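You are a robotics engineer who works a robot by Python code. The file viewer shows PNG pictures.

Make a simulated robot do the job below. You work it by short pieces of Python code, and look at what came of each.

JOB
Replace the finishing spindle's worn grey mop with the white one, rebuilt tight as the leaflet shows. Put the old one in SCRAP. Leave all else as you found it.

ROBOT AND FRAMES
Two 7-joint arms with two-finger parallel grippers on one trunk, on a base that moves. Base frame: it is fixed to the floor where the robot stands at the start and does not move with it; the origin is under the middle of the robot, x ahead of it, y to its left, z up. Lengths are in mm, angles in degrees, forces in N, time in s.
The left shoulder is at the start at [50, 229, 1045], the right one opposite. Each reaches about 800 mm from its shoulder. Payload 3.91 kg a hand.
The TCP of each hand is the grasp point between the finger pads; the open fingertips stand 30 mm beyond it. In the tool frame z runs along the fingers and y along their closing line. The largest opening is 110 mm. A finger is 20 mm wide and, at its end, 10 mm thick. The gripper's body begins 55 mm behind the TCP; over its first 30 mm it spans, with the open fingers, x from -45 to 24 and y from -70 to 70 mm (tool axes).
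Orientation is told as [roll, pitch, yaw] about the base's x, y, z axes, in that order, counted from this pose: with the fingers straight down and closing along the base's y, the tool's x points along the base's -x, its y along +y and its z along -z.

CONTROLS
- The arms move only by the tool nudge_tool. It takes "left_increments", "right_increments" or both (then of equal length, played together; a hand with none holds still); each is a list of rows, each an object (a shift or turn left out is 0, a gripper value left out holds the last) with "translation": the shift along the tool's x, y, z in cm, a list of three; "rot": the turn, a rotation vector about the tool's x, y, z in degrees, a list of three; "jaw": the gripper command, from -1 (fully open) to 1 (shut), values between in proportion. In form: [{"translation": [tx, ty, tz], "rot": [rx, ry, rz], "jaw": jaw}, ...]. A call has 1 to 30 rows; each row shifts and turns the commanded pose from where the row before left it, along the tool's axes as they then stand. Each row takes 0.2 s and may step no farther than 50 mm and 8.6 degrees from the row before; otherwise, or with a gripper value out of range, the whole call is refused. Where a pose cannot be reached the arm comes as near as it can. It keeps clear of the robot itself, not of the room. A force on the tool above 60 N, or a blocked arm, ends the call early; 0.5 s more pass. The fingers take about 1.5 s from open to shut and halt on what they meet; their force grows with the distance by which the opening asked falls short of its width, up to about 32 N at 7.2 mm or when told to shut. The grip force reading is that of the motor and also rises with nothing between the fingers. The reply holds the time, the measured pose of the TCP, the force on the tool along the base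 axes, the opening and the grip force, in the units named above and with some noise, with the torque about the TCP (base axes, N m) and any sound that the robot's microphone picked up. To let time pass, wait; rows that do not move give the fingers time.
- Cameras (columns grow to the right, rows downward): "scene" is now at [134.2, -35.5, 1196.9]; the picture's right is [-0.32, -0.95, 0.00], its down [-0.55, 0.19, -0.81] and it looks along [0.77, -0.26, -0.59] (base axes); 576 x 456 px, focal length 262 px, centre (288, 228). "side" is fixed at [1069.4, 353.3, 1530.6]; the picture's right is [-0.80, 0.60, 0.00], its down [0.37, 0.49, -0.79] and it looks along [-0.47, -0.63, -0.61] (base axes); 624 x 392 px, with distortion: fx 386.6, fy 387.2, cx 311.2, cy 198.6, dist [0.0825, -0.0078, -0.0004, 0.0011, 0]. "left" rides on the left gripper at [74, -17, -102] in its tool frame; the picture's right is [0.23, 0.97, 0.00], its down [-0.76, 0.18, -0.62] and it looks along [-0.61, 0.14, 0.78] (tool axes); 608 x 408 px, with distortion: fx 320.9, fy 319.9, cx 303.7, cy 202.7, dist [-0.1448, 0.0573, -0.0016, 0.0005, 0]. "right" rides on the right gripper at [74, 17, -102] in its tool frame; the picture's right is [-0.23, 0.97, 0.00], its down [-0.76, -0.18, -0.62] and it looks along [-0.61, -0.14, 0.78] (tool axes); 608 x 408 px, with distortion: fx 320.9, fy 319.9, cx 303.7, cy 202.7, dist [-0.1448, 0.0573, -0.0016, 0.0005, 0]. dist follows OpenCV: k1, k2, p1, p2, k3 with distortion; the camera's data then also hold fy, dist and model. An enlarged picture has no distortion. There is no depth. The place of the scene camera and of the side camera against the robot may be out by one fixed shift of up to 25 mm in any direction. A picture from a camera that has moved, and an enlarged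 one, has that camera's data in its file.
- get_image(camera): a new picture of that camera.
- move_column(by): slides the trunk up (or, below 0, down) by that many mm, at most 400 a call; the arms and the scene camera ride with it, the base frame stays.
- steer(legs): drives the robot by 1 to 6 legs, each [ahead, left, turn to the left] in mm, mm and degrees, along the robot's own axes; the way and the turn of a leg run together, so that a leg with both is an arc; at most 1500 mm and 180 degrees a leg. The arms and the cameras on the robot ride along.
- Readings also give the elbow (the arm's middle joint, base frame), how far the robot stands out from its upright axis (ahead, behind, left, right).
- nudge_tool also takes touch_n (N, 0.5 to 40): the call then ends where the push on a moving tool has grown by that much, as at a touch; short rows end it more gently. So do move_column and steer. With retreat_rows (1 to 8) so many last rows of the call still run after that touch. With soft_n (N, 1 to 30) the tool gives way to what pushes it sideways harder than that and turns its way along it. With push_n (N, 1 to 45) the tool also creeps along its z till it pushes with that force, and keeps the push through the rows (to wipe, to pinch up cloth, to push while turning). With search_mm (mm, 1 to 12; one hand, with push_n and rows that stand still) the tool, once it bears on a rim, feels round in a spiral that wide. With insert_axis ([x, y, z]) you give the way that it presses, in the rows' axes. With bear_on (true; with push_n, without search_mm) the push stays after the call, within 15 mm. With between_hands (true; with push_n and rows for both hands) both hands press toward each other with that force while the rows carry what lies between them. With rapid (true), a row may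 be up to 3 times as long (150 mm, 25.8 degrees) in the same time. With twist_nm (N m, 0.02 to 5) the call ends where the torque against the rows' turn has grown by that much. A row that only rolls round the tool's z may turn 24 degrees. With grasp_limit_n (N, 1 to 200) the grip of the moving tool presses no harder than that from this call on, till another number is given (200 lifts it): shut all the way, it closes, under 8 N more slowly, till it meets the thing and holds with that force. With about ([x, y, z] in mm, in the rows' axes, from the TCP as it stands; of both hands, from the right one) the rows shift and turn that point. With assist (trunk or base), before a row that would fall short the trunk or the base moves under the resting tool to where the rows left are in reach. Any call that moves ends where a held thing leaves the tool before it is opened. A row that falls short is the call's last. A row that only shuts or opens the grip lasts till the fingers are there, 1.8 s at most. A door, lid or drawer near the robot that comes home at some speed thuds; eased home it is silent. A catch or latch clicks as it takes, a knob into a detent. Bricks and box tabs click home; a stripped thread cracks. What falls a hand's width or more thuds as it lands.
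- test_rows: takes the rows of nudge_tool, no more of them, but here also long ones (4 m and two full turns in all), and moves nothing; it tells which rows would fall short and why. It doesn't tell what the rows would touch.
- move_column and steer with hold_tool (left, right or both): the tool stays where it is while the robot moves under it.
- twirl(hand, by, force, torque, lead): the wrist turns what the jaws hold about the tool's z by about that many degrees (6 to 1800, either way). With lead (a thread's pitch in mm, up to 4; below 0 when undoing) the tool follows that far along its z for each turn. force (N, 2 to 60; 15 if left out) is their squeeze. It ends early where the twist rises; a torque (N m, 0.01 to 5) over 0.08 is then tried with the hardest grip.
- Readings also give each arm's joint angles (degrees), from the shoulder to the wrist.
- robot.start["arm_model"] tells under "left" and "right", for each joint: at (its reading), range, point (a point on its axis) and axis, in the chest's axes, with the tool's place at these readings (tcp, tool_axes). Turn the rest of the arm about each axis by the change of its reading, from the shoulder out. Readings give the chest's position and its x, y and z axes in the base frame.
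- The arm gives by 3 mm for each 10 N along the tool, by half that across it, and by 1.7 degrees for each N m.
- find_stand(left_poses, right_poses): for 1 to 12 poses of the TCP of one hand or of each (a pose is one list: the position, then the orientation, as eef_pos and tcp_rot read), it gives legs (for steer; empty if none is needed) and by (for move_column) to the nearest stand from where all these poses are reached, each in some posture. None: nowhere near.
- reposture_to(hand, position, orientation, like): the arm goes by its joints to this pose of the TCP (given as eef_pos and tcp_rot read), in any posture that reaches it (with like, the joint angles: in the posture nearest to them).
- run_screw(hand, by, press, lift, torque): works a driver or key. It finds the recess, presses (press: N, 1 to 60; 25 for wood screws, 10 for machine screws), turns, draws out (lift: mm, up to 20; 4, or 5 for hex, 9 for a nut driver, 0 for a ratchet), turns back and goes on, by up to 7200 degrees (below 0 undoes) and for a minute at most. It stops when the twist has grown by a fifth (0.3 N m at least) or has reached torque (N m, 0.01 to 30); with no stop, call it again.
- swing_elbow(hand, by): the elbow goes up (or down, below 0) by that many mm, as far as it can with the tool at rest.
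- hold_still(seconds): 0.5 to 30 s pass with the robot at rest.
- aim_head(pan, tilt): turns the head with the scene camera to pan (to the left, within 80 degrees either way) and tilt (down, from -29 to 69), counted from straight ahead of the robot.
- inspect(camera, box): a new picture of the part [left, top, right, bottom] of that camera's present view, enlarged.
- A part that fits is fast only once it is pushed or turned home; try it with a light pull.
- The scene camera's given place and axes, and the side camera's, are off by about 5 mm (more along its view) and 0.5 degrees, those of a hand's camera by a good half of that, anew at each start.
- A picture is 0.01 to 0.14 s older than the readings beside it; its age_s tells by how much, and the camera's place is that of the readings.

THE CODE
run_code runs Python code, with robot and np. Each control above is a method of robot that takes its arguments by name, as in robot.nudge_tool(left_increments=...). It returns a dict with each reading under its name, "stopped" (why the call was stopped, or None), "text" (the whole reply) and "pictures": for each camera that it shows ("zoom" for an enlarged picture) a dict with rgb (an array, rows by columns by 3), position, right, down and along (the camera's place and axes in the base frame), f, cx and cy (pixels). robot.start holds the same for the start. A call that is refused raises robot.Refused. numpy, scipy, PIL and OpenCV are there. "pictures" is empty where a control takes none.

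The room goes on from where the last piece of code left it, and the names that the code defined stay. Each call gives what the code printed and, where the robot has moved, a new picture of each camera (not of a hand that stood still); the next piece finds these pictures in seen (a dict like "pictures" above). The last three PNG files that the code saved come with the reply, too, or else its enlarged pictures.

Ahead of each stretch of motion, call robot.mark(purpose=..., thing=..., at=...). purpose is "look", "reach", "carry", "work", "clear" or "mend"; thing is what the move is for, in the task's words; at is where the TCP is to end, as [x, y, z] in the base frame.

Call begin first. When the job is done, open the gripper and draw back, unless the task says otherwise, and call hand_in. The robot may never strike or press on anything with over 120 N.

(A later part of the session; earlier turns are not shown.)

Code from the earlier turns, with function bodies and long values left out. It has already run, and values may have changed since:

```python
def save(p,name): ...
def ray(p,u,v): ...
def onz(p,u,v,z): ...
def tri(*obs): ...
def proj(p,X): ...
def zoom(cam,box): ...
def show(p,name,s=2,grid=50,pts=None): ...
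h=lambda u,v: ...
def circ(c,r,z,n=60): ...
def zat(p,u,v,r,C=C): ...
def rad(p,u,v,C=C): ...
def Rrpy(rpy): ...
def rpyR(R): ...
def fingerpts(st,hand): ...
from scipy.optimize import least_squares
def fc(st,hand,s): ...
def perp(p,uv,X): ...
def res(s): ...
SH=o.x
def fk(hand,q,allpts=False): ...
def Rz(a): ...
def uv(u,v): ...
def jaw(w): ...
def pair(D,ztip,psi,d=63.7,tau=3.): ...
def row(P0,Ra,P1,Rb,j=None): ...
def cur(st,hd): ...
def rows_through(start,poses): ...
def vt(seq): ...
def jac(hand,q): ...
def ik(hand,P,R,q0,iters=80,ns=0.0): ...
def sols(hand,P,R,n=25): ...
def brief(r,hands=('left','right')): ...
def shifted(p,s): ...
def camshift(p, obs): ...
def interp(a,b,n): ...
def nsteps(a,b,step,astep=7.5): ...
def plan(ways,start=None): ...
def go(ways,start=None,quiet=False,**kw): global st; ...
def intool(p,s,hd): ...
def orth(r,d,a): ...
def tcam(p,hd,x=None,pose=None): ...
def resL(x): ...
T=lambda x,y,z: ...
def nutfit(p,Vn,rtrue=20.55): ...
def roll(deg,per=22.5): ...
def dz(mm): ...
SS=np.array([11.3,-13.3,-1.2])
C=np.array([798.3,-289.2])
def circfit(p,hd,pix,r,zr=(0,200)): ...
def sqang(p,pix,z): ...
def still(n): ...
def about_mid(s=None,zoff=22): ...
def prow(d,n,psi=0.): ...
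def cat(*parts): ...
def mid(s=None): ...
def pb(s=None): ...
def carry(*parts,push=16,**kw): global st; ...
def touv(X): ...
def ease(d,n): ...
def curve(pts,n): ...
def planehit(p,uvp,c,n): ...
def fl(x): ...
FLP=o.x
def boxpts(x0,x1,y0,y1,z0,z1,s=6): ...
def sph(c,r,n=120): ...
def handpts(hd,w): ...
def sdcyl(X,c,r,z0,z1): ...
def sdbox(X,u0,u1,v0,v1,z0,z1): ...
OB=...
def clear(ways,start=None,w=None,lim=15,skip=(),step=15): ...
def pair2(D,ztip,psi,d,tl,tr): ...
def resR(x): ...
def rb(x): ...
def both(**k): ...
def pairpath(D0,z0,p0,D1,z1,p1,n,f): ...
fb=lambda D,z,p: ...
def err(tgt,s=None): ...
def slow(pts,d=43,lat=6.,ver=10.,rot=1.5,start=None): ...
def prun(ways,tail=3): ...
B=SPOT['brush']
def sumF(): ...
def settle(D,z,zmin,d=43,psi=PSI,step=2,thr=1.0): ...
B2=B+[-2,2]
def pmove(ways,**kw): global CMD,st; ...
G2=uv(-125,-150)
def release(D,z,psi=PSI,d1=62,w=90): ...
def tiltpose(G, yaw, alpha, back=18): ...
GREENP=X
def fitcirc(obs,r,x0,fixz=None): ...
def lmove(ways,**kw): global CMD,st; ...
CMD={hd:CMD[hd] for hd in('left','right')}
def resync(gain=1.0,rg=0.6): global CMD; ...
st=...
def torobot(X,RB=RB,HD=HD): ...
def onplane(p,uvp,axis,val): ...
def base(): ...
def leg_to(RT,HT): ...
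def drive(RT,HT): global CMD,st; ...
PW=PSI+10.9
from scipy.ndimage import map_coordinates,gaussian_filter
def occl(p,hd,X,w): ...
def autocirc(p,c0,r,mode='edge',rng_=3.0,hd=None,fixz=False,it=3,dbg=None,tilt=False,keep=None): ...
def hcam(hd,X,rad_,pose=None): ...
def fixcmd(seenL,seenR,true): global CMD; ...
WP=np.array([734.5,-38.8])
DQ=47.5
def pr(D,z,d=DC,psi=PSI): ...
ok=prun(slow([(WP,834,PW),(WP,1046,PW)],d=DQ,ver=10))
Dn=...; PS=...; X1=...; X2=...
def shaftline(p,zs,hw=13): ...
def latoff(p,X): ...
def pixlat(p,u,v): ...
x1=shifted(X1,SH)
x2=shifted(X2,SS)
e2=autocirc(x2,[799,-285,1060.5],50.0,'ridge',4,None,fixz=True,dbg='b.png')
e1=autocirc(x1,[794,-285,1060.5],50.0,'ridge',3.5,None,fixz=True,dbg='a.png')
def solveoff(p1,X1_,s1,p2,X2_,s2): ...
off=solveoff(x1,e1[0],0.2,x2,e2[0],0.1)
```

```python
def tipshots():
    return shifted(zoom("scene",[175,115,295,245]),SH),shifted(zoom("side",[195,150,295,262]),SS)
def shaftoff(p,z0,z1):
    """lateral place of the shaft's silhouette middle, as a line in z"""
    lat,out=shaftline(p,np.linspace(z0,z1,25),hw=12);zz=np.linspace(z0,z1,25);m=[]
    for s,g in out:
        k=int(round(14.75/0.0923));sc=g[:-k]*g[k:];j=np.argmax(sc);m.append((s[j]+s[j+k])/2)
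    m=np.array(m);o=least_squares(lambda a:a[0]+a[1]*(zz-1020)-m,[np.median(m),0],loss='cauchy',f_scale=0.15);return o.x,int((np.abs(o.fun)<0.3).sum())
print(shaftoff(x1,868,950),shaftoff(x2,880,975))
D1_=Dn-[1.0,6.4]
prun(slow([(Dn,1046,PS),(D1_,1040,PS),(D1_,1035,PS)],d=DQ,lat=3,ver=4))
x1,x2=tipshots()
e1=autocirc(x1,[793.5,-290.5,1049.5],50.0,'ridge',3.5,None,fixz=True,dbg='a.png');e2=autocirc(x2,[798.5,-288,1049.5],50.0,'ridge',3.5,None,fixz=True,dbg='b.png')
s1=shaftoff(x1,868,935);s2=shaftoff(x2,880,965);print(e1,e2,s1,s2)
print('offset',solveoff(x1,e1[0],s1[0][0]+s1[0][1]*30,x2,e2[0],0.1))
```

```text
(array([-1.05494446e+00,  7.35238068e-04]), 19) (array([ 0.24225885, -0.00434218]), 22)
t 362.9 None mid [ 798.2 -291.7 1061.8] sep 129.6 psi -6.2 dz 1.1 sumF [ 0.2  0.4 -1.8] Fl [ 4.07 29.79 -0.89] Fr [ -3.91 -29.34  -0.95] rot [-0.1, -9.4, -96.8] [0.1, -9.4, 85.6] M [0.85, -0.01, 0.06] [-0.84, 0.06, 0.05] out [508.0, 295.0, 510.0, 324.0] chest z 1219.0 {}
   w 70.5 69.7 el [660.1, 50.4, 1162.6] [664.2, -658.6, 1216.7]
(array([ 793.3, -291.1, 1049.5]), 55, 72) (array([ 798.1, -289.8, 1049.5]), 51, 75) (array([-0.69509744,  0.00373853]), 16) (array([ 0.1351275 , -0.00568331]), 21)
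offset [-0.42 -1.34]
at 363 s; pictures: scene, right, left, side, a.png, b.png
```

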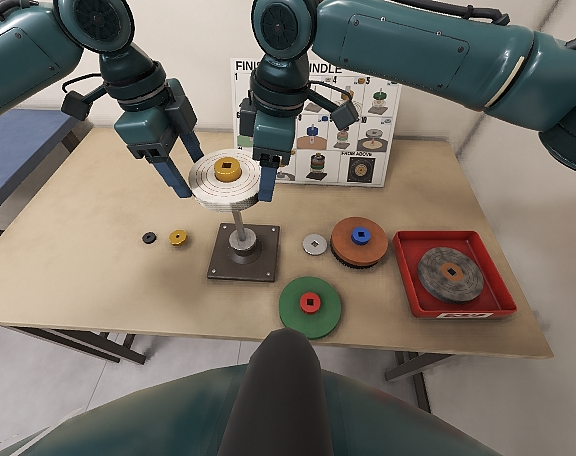

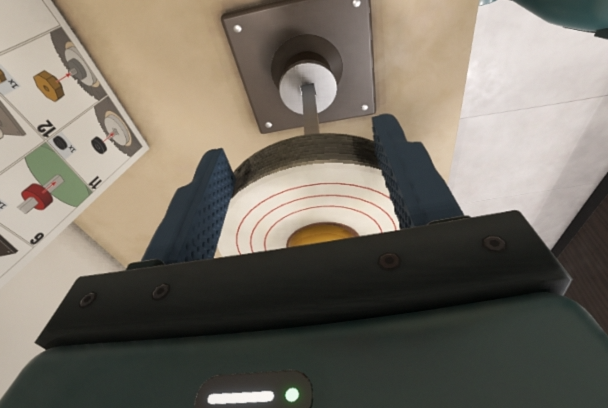

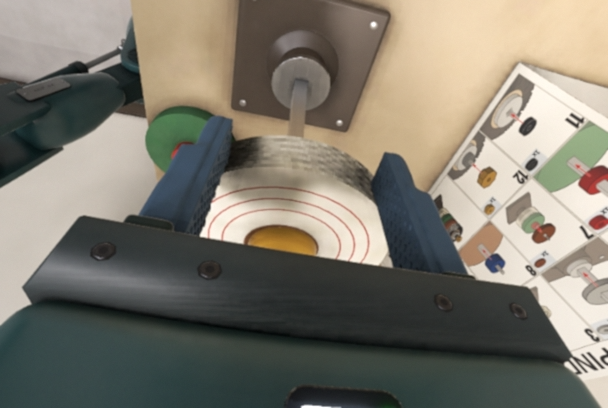

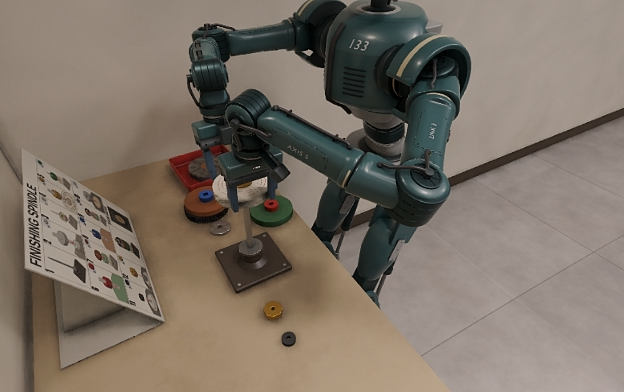

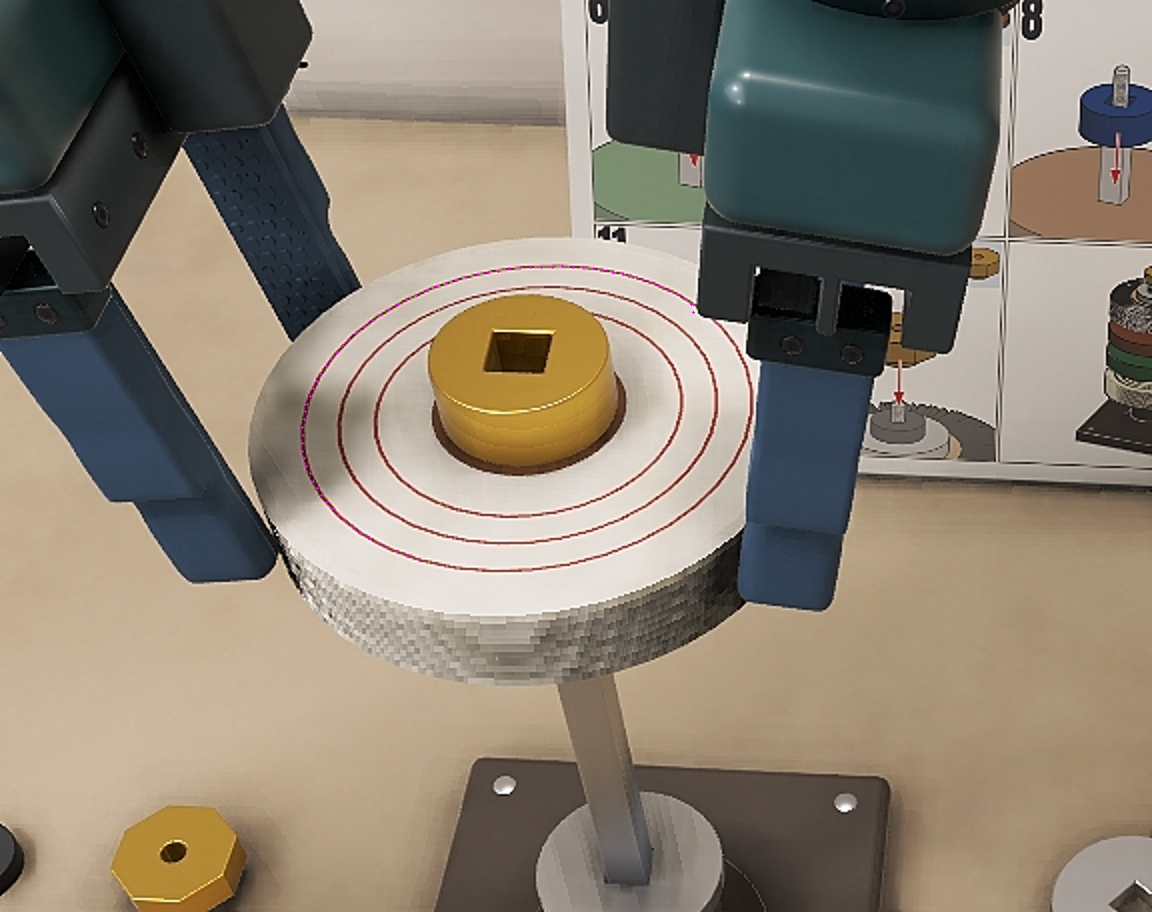

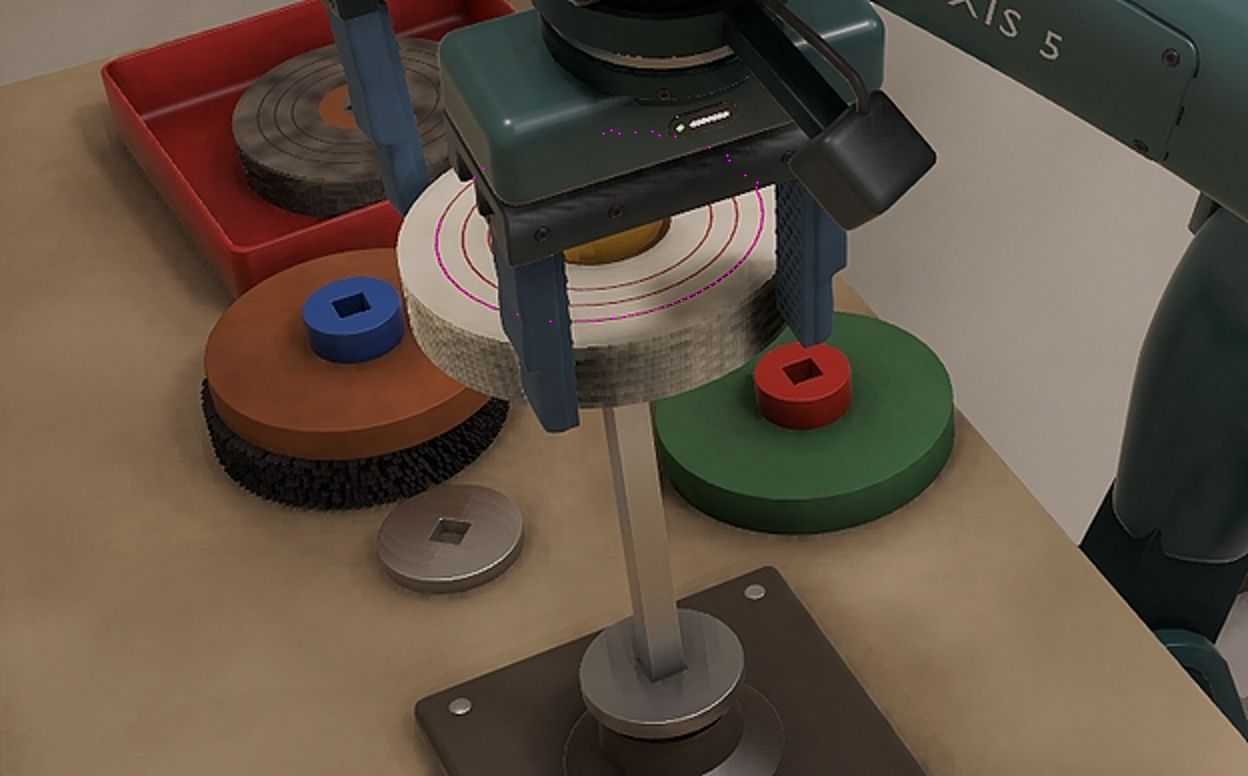

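```python
def lower(D,z,targets,psi,d=None,lim=6.,ver=5):
    d=d or DQ
    for zt in targets:
        F=sumF();D2=D+np.clip(0.2*F[:2]*(np.linalg.norm(F[:2])>1.5),-1.5,1.5)
        n=max(1,int(np.ceil((z-zt)/ver)))
        ws=[{**pr(D+(D2-D)*min(1,(i+1)/2 if n>1 else 1),z+(zt-z)*(i+1)/n,d,psi),'n':1} for i in range(n)]
        pmove(ws+[{**ws[-1],'n':2}]);D,z=D2,zt
        if sumF()[2]>lim or st['stopped']: print('RESIST at',z);break
    return D,z
robot.mark(purpose="carry",thing="white mop with the yellow spacer",at=[*C,897])
D2_=D1_+[0.3,1.0]
pmove([{**pr(D2_,1031,DQ,PS),'n':2}])
D2_,z=lower(D2_,1031,[1024,1008,1002,996],PS)
x1,x2=tipshots();show(x1,'a.png',grid=0)
```

```text
t 363.6 None mid [ 798.3 -290.  1058.2] sep 129.4 psi -5.7 dz -0.5 sumF [ 0.5  0.2 -1.6] Fl [ 4.2 28.9 -1.4] Fr [ -3.7 -28.7  -0.2] rot [-0.1, -9.5, -96.8] [0.1, -9.4, 85.6] M [0.82, -0.07, 0.06] [-0.84, 0.07, 0.02] out [508.0, 295.0, 511.0, 322.0] chest z 1219.0 {}
   w 70.5 69.7 el [657.5, 53.3, 1161.6] [664.2, -654.7, 1215.3]
t 364.5 None mid [ 798.2 -290.5 1051. ] sep 131.0 psi -5.6 dz 0.5 sumF [ 0.2  0.1 -2.5] Fl [ 3.1  29.5  -1.09] Fr [ -2.94 -29.37  -1.42] rot [-0.1, -9.4, -96.9] [0.0, -9.3, 85.5] M [0.85, -0.06, 0.03] [-0.83, 0.05, 0.02] out [508.0, 295.0, 511.0, 322.0] chest z 1219.0 {}
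   w 70.5 69.7 el [658.3, 49.3, 1160.7] [663.1, -657.7, 1210.7]
t 365.8 None mid [ 798.6 -289.5 1034.4] sep 130.9 psi -5.4 dz 2.1 sumF [ 0.2  0.3 -2. ] Fl [ 3.01 30.49 -0.92] Fr [ -2.77 -30.19  -1.07] rot [-0.1, -9.3, -96.9] [0.0, -9.3, 85.6] M [0.87, -0.07, -0.03] [-0.85, 0.11, 0.04] out [509.0, 295.0, 512.0, 321.0] chest z 1219.0 {}
   w 70.8 69.8 el [655.0, 55.0, 1151.6] [664.9, -656.5, 1198.4]
t 366.7 None mid [ 799.  -289.6 1028. ] sep 130.7 psi -6.4 dz 2.5 sumF [ 3.1  1.6 -0.7] Fl [ 4.59 30.28  0.56] Fr [ -1.46 -28.68  -1.25] rot [0.1, -9.3, -97.0] [-0.1, -9.3, 85.5] M [0.82, -0.14, -0.04] [-0.84, 0.04, 0.01] out [508.0, 295.0, 512.0, 321.0] chest z 1219.0 {}
   w 70.8 69.8 el [653.2, 52.3, 1149.8] [661.2, -657.8, 1200.1]
t 367.6 None mid [ 799.4 -290.4 1021.9] sep 130.6 psi -5.7 dz -0.2 sumF [ 0.4 -0.1 -1.6] Fl [ 3.11 30.82 -0.59] Fr [ -2.7  -30.9   -1.05] rot [-0.2, -9.3, -96.9] [0.0, -9.1, 85.5] M [0.89, -0.09, -0.03] [-0.87, 0.08, 0.04] out [509.0, 295.0, 512.0, 320.0] chest z 1219.0 {}
   w 70.8 69.8 el [654.8, 54.2, 1145.3] [665.0, -658.9, 1194.9]
at 368 s; pictures: scene, right, left, side, a.png
```

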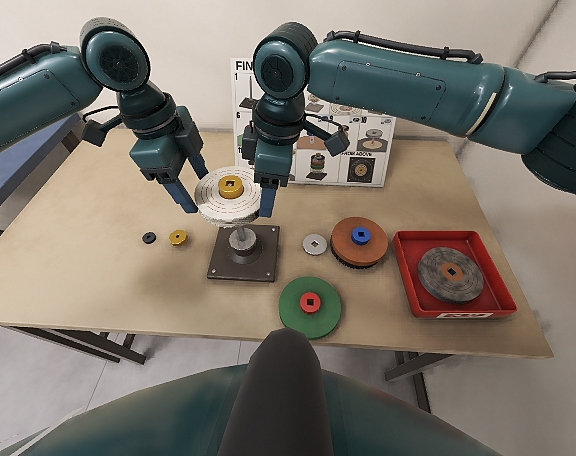

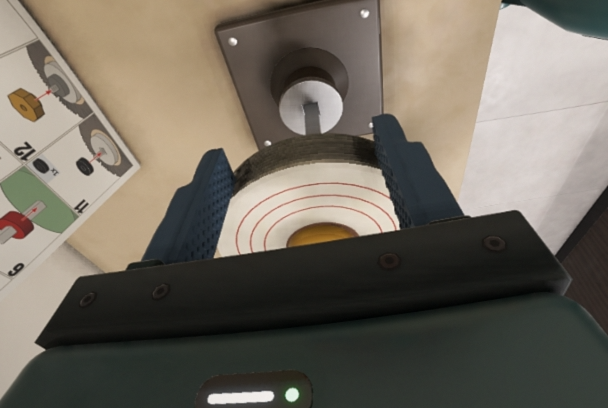

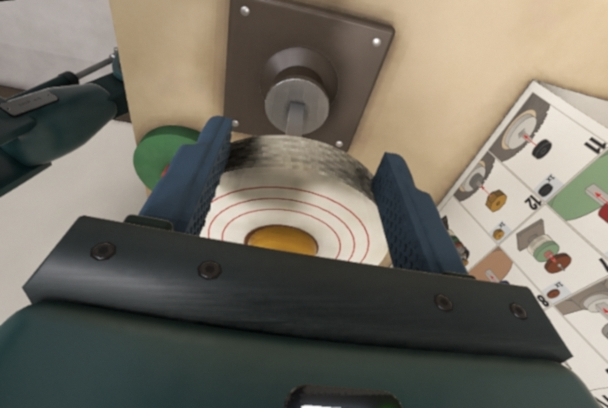

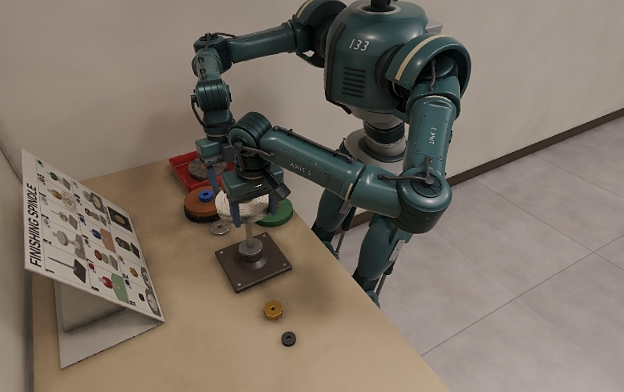

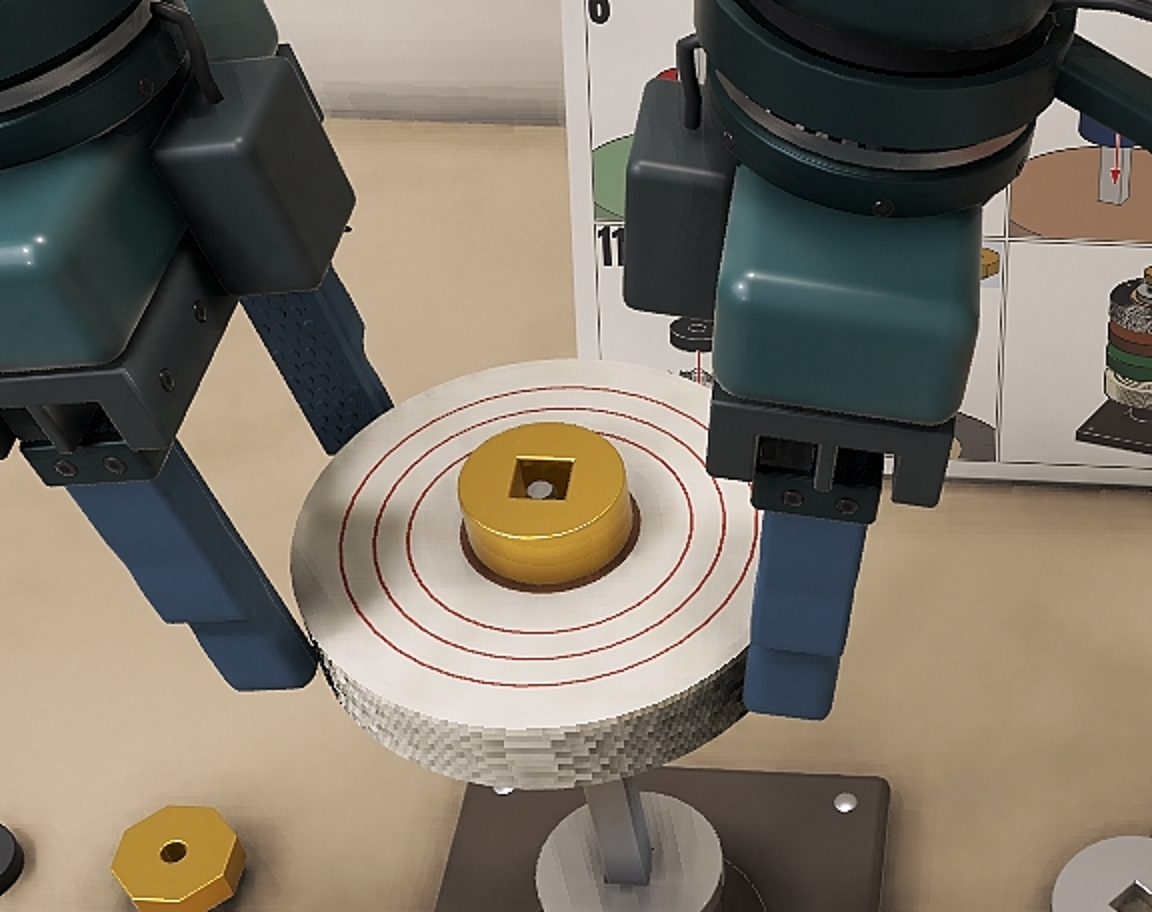

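```python
import inspect as _i
print(D2_,mid(),CMD)
p1,p2=tipshots()
```

```text
[ 791.85844515 -290.88467766] [ 799.4 -290.4 1021.9] {'left': (array([ 797.49516489, -237.44904686, 1025.34442802]), array([[ 0.12344122,  0.99200495, -0.02623824],
       [ 0.97032726, -0.12619897, -0.20624943],
       [-0.20791169,  0.        , -0.9781476 ]])), 'right': (array([ 787.23745438, -344.41677028, 1025.34442802]), array([[-0.0614184 , -0.99802673,  0.01305488],
       [-0.97621745,  0.06279052,  0.20750142],
       [-0.20791169,  0.        , -0.9781476 ]]))}
at 368 s; pictures: 320_zoom.png, 321_zoom.png
```

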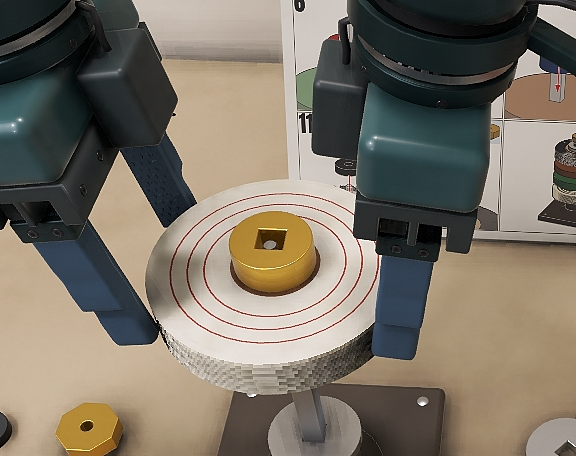

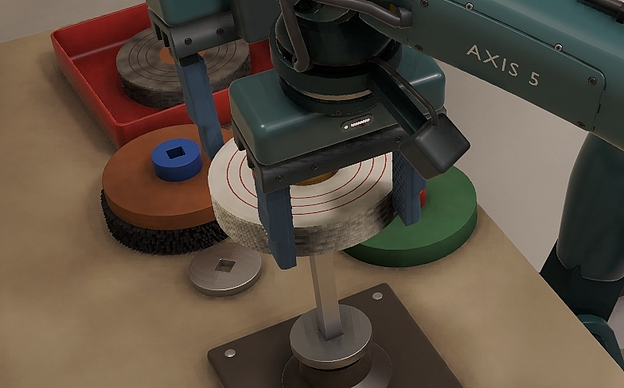

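```python
robot.mark(purpose="carry",thing="white mop",at=[798.3,-289.2,899])
D2_,z=lower(D2_,z,[982,972,955],PS)
p1,p2=tipshots()
```

```text
t 368.7 None mid [ 798.9 -290.2 1009.6] sep 130.0 psi -5.4 dz -0.2 sumF [5.4 2.7 1.2] Fl [ 6.6  29.47  0.79] Fr [ -1.22 -26.78   0.46] rot [0.2, -9.3, -96.8] [0.0, -9.5, 85.5] M [0.83, -0.1, -0.01] [-0.74, 0.02, 0.06] out [509.0, 295.0, 513.0, 321.0] chest z 1219.1 {}
   w 70.8 69.8 el [649.5, 53.1, 1144.3] [658.8, -658.9, 1187.5]
t 369.6 None mid [ 800.4 -289.5  998.6] sep 130.7 psi -5.8 dz 2.5 sumF [ 0.9 -0.3 -2.2] Fl [ 4.73 29.65 -0.97] Fr [ -3.83 -29.96  -1.18] rot [0.0, -9.3, -96.8] [0.0, -9.3, 85.5] M [0.88, -0.04, -0.01] [-0.83, 0.03, 0.09] out [509.0, 295.0, 512.0, 320.0] chest z 1219.0 {}
   w 70.9 69.8 el [648.2, 56.6, 1139.5] [661.9, -657.9, 1183.0]
t 370.9 None mid [ 800.2 -289.4  980.5] sep 130.9 psi -6.0 dz 2.2 sumF [-0.6 -0.2 -2.2] Fl [ 2.37 27.05 -0.66] Fr [ -2.96 -27.22  -1.57] rot [-0.1, -9.5, -97.0] [0.1, -9.3, 85.4] M [0.76, -0.05, -0.03] [-0.82, 0.07, 0.03] out [509.0, 295.0, 512.0, 318.0] chest z 1219.0 {}
   w 70.9 69.8 el [648.2, 54.4, 1134.4] [657.2, -653.0, 1174.4]
at 371 s; pictures: scene, right, left, side, 328_zoom.png, 329_zoom.png
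```

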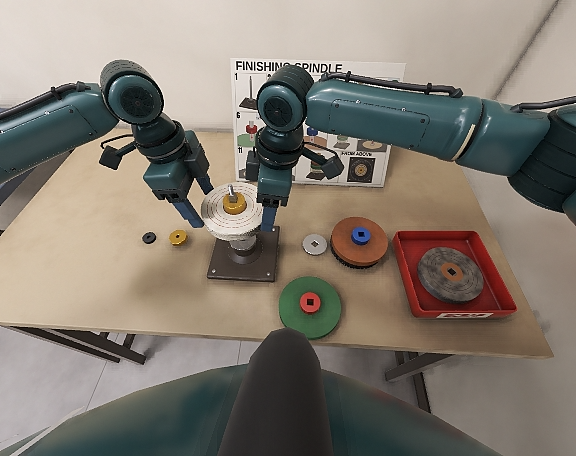

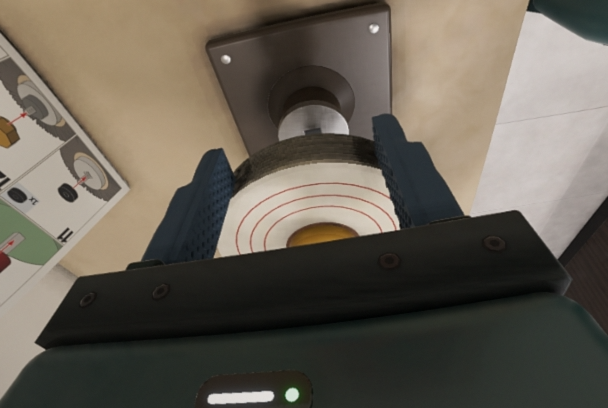

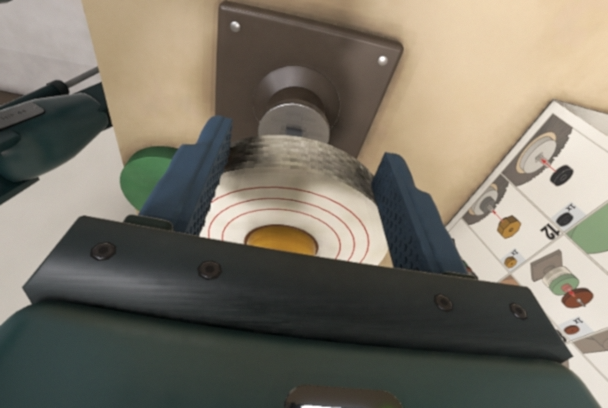

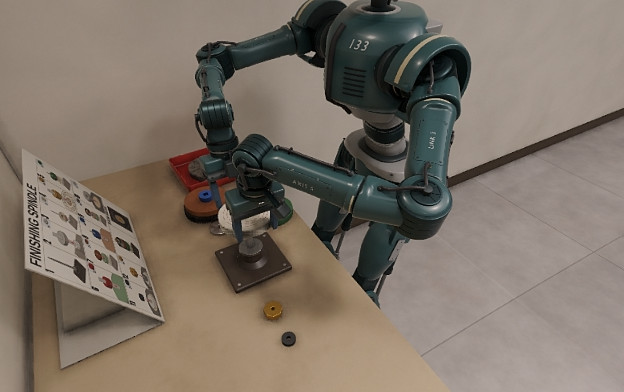

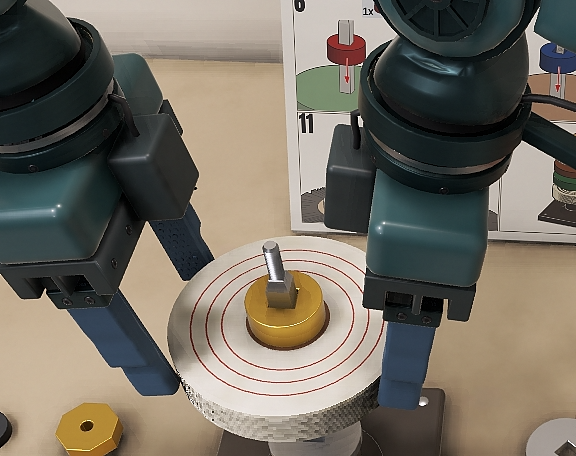

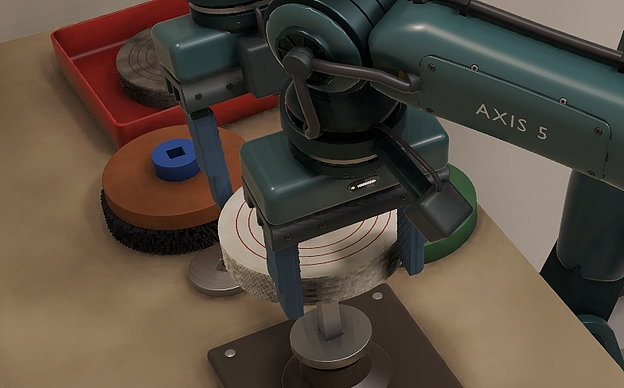

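```python
D2_,z=lower(D2_,z,[915,878],PS,ver=10)
if sumF()[2]<1: z=settle(D2_,z,866,d=DQ,psi=PS,step=2)
print(z)
p1,p2=tipshots()
```

```text
t 372.2 None mid [ 799.8 -288.5  940.2] sep 129.9 psi -5.8 dz 1.7 sumF [-0.4 -1.  -2.3] Fl [ 2.75 26.23 -0.99] Fr [ -3.15 -27.21  -1.35] rot [-0.1, -9.5, -97.1] [0.1, -9.4, 85.4] M [0.76, -0.08, 0.0] [-0.8, 0.12, -0.02] out [509.0, 295.0, 510.0, 316.0] chest z 1218.6 {}
   w 70.9 69.9 el [639.6, 52.6, 1114.8] [659.4, -653.5, 1155.4]
t 373.5 None mid [ 799.7 -289.   904.4] sep 129.9 psi -6.0 dz 2.7 sumF [ 0.9 -2.4  1.5] Fl [ 4.42 24.54  0.3 ] Fr [ -3.56 -26.98   1.2 ] rot [0.0, -9.6, -96.9] [-0.1, -9.4, 85.7] M [0.68, -0.06, 0.05] [-0.75, 0.02, 0.1] out [509.0, 295.0, 507.0, 315.0] chest z 1218.6 {}
   w 70.9 69.9 el [634.4, 51.3, 1097.8] [655.1, -650.6, 1137.2]
878
at 374 s; pictures: scene, right, left, side, 335_zoom.png, 336_zoom.png
```

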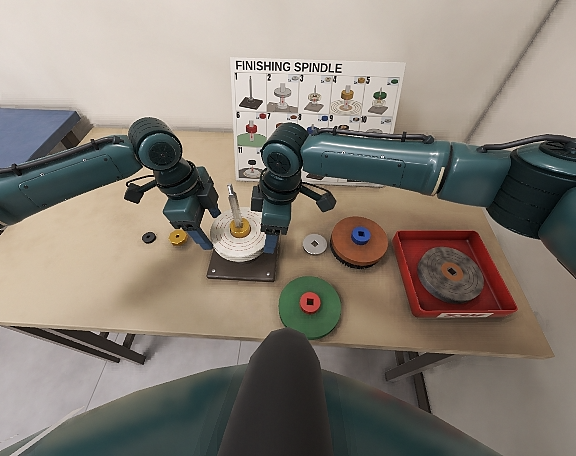

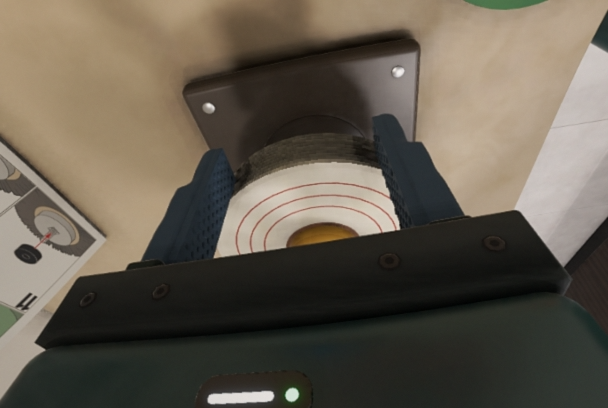

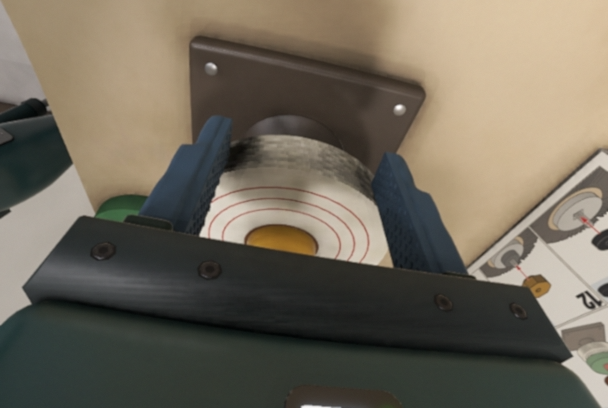

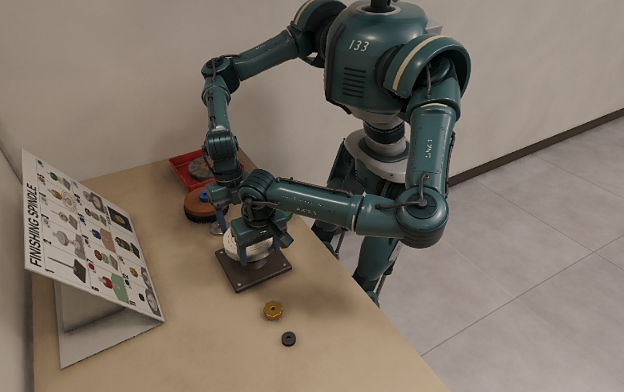

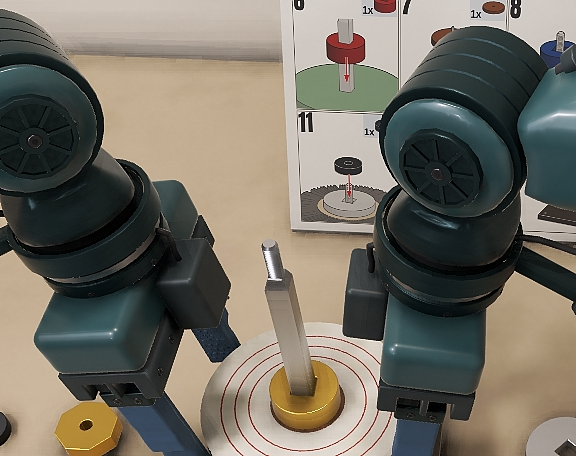

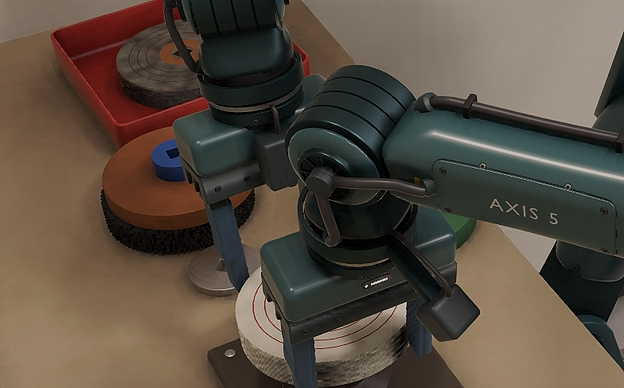

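```python
p1=shifted(zoom("scene",[205,175,285,265]),SH)
for z0 in (899,903,906):
    print(z0,autocirc(p1,[C[0]-5,C[1],z0],20,'ridge',3,None,fixz=True), autocirc(p1,[C[0]-5,C[1],z0],20,'edge',3,None,fixz=True))
pts=[]
t=np.linspace(0,2*np.pi,40)
for zz in (899.8,):
    pts+=list(proj(p1,np.c_[C[0]+20*np.cos(t),C[1]+20*np.sin(t),zz+0*t]))
pts+=list(proj(p1,np.array([[C[0],C[1],1019.5],[C[0],C[1],997.8]])))
show(p1,'a.png',grid=0,pts=np.array(pts))
print(SH,SS,C)
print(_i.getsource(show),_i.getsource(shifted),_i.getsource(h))
```

```text
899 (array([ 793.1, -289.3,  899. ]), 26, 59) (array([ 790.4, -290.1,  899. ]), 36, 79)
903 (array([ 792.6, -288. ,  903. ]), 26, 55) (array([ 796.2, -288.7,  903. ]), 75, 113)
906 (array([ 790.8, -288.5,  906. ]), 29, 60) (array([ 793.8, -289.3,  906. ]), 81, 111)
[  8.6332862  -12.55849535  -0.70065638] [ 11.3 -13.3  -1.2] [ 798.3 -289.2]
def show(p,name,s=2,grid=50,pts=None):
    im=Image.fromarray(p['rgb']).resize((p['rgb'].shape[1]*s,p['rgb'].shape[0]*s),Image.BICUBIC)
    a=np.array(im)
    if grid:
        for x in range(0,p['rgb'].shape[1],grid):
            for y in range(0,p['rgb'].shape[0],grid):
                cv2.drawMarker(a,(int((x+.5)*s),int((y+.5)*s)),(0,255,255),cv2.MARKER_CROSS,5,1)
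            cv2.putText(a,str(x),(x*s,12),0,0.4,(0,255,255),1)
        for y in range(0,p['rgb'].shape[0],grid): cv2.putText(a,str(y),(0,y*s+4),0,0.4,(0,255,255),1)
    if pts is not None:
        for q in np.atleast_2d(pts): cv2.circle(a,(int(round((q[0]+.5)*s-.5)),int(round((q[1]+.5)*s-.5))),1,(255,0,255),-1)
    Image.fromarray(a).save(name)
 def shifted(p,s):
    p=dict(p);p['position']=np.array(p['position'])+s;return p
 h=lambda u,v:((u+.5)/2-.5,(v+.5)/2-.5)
at 374 s; pictures: a.png
```

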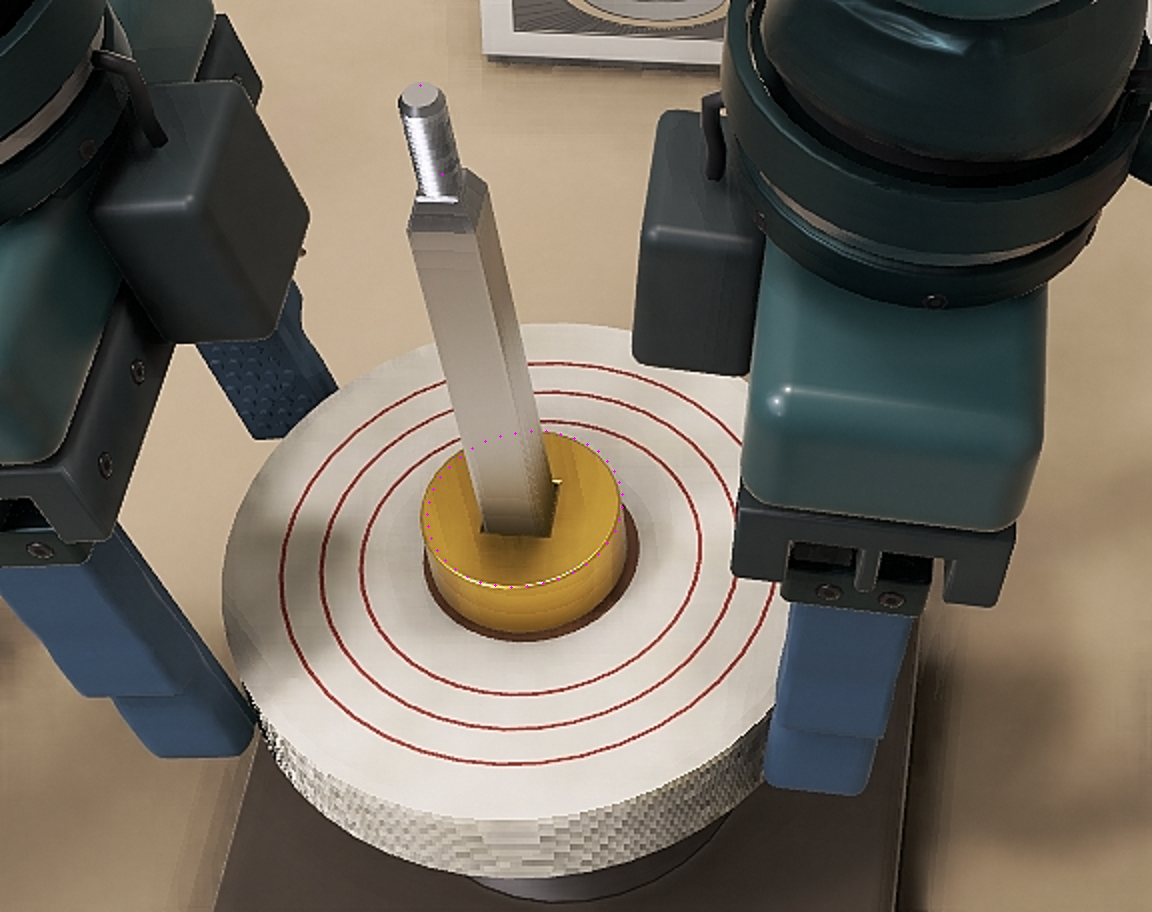

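```python
D2_=D2_+np.array([0.2,-0.5])
z=settle(D2_,z,866,d=DQ,psi=PS,step=3,thr=7)
print(z)
p1=shifted(zoom("scene",[205,175,285,265]),SH)
t=np.linspace(0,2*np.pi,40)
pts=list(proj(p1,np.c_[C[0]-4+20*np.cos(t),C[1]+20*np.sin(t),899.8+0*t]))+list(proj(p1,np.array([[C[0]-4,C[1],1019.5],[C[0]-4,C[1],997.8]])))
show(p1,'a.png',grid=0,pts=np.array(pts))
```

```text
t 374.4 None mid [ 799.9 -289.9  901.8] sep 130.9 psi -5.8 dz 2.8 sumF [ 0.4 -0.2  0.9] Fl [ 4.77 25.52 -0.23] Fr [ -4.33 -25.67   1.14] rot [-0.1, -9.4, -96.7] [0.0, -9.5, 85.9] M [0.75, -0.02, 0.11] [-0.7, 0.03, 0.14] out [510.0, 295.0, 507.0, 315.0] chest z 1218.6 {}
   w 70.9 69.9 el [636.5, 52.0, 1099.2] [653.8, -649.7, 1134.3]
t 375.3 None mid [ 799.9 -289.5  898.3] sep 130.3 psi -5.9 dz 1.2 sumF [-1.4  0.4 -2.2] Fl [ 3.56 24.65 -1.01] Fr [ -4.96 -24.2   -1.19] rot [-0.2, -9.5, -96.8] [0.1, -9.5, 85.8] M [0.73, -0.05, 0.09] [-0.69, 0.07, 0.12] out [510.0, 295.0, 506.0, 315.0] chest z 1218.6 {}
   w 70.9 69.9 el [636.5, 46.1, 1102.0] [655.0, -648.0, 1133.8]
t 376.2 None mid [ 800.2 -290.2  897.2] sep 130.1 psi -5.9 dz -0.6 sumF [-2.6  0.3  4.5] Fl [ 2.53 26.05  1.52] Fr [ -5.18 -25.77   3.  ] rot [-0.2, -9.4, -96.8] [0.1, -9.6, 85.7] M [0.74, 0.01, 0.04] [-0.71, 0.13, 0.07] out [510.0, 295.0, 505.0, 315.0] chest z 1218.9 {}
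   w 70.9 69.9 el [635.6, 49.9, 1099.7] [653.0, -645.8, 1132.0]
t 377.1 None mid [ 800.5 -289.5  896.8] sep 131.6 psi -6.1 dz -1.9 sumF [-3.3  0.3 15.6] Fl [ 1.94 26.85  5.6 ] Fr [ -5.28 -26.55  10.01] rot [-0.1, -9.5, -96.8] [0.1, -9.8, 85.7] M [0.72, 0.07, 0.06] [-0.58, 0.22, 0.13] out [510.0, 295.0, 505.0, 315.0] chest z 1217.9 {}
   w 70.9 69.9 el [636.1, 50.2, 1095.4] [653.1, -649.0, 1129.5]
866
at 377 s; pictures: scene, right, left, side, a.png
```

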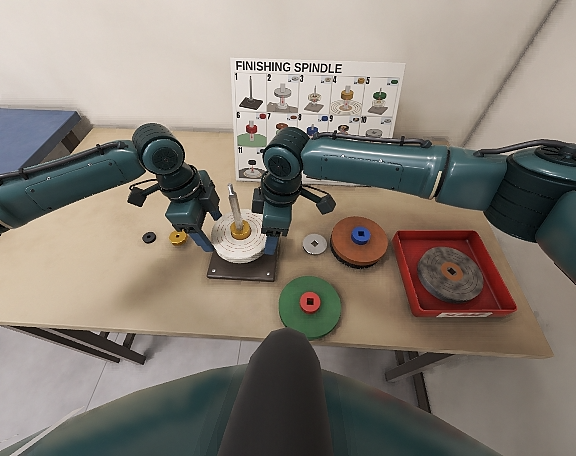

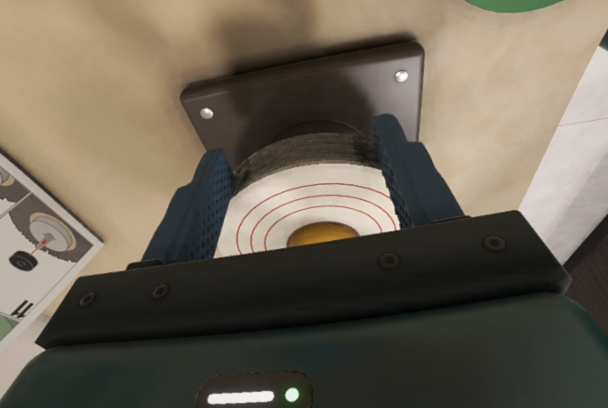

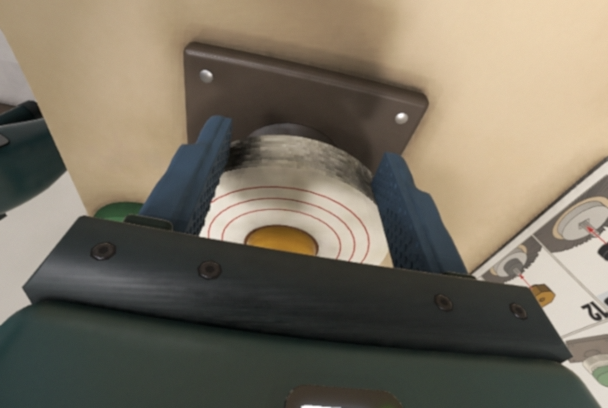

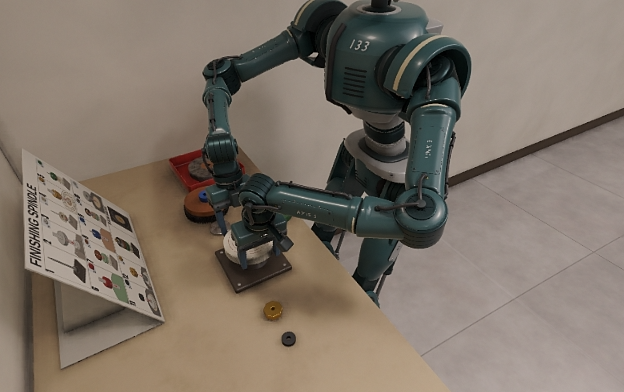

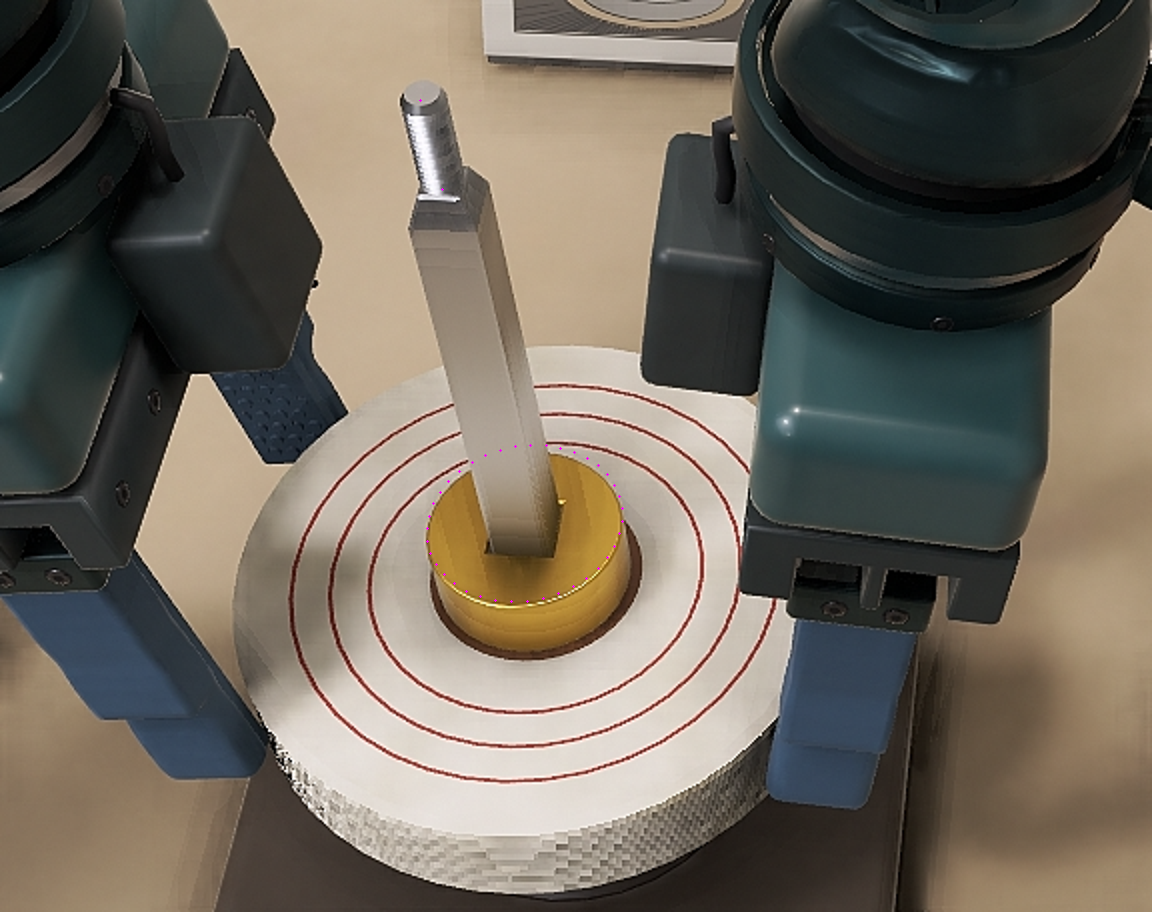

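```python
print(OB.keys())
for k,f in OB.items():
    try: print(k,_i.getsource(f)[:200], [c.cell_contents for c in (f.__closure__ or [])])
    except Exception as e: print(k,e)
print(G2,GREENP,B2,B,FLP,base(),touv(np.array(base()[0])),touv(G2),touv(C),touv(B2))
p1=shifted(zoom("scene",[268,265,352,345]),SH)
print(autocirc(p1,[G2[0]-3,G2[1],835],20,'edge',3,None,fixz=True),autocirc(p1,[G2[0]-3,G2[1],819.5],62.5,'edge',4,None,fixz=True,dbg='a.png'))
p2=shifted(zoom("side",[255,195,305,245]),SS)
show(p2,'b.png',grid=0)
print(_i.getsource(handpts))
```

```text
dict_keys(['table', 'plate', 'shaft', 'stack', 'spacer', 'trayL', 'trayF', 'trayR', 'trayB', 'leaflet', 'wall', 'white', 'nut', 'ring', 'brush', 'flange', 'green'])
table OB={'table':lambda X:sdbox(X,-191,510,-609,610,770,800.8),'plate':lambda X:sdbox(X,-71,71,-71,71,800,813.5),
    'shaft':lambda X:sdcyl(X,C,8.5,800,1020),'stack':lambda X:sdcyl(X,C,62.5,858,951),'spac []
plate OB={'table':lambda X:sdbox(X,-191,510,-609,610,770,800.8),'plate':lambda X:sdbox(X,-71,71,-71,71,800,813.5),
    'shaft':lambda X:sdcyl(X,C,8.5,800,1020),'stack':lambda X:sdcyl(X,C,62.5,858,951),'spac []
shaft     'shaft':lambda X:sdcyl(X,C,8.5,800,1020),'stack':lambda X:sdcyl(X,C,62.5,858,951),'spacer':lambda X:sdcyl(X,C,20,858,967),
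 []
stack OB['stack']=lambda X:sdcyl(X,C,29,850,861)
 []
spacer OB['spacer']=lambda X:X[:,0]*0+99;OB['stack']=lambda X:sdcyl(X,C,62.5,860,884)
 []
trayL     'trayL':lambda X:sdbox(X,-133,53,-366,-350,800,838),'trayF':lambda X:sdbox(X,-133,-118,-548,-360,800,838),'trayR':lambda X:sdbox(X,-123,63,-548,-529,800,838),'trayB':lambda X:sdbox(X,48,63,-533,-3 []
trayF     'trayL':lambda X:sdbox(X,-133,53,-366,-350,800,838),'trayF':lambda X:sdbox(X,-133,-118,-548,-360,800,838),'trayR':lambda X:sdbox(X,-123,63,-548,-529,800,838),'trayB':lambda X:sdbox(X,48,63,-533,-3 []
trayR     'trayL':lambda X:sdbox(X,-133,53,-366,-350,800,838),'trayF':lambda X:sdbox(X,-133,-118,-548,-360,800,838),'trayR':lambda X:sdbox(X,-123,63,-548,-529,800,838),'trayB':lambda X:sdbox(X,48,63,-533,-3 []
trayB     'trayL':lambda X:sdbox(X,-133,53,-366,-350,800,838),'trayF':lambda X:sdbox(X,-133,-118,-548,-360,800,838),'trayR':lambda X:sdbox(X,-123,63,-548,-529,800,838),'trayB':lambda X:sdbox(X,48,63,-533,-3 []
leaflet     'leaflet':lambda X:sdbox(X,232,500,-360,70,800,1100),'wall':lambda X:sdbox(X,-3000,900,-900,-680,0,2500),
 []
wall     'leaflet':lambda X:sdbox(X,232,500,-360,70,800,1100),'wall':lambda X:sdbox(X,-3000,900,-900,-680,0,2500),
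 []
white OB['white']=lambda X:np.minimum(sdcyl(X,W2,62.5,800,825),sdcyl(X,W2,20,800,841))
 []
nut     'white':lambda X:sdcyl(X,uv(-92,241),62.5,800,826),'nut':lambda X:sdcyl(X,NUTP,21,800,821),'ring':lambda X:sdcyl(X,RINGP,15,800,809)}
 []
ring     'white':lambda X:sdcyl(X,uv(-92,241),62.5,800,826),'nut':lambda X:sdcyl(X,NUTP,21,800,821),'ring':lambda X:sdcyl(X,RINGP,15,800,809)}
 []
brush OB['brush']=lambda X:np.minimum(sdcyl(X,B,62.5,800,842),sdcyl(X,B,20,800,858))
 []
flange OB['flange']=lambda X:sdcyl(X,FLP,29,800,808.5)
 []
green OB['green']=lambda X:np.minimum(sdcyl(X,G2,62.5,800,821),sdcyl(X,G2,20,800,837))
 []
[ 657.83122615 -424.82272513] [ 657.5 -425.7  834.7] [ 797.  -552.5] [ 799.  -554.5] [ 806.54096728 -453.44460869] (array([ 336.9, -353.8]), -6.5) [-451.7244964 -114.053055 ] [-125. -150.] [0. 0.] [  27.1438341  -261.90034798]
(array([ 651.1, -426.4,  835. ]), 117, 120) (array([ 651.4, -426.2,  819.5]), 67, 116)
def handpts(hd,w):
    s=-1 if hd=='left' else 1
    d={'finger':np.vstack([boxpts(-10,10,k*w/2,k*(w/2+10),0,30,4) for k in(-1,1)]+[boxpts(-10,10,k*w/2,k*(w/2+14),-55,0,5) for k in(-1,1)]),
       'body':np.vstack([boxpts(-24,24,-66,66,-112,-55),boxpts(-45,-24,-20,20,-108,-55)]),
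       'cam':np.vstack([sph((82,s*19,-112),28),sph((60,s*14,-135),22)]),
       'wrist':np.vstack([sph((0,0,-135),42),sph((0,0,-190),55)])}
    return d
at 377 s; pictures: a.png, b.png
```

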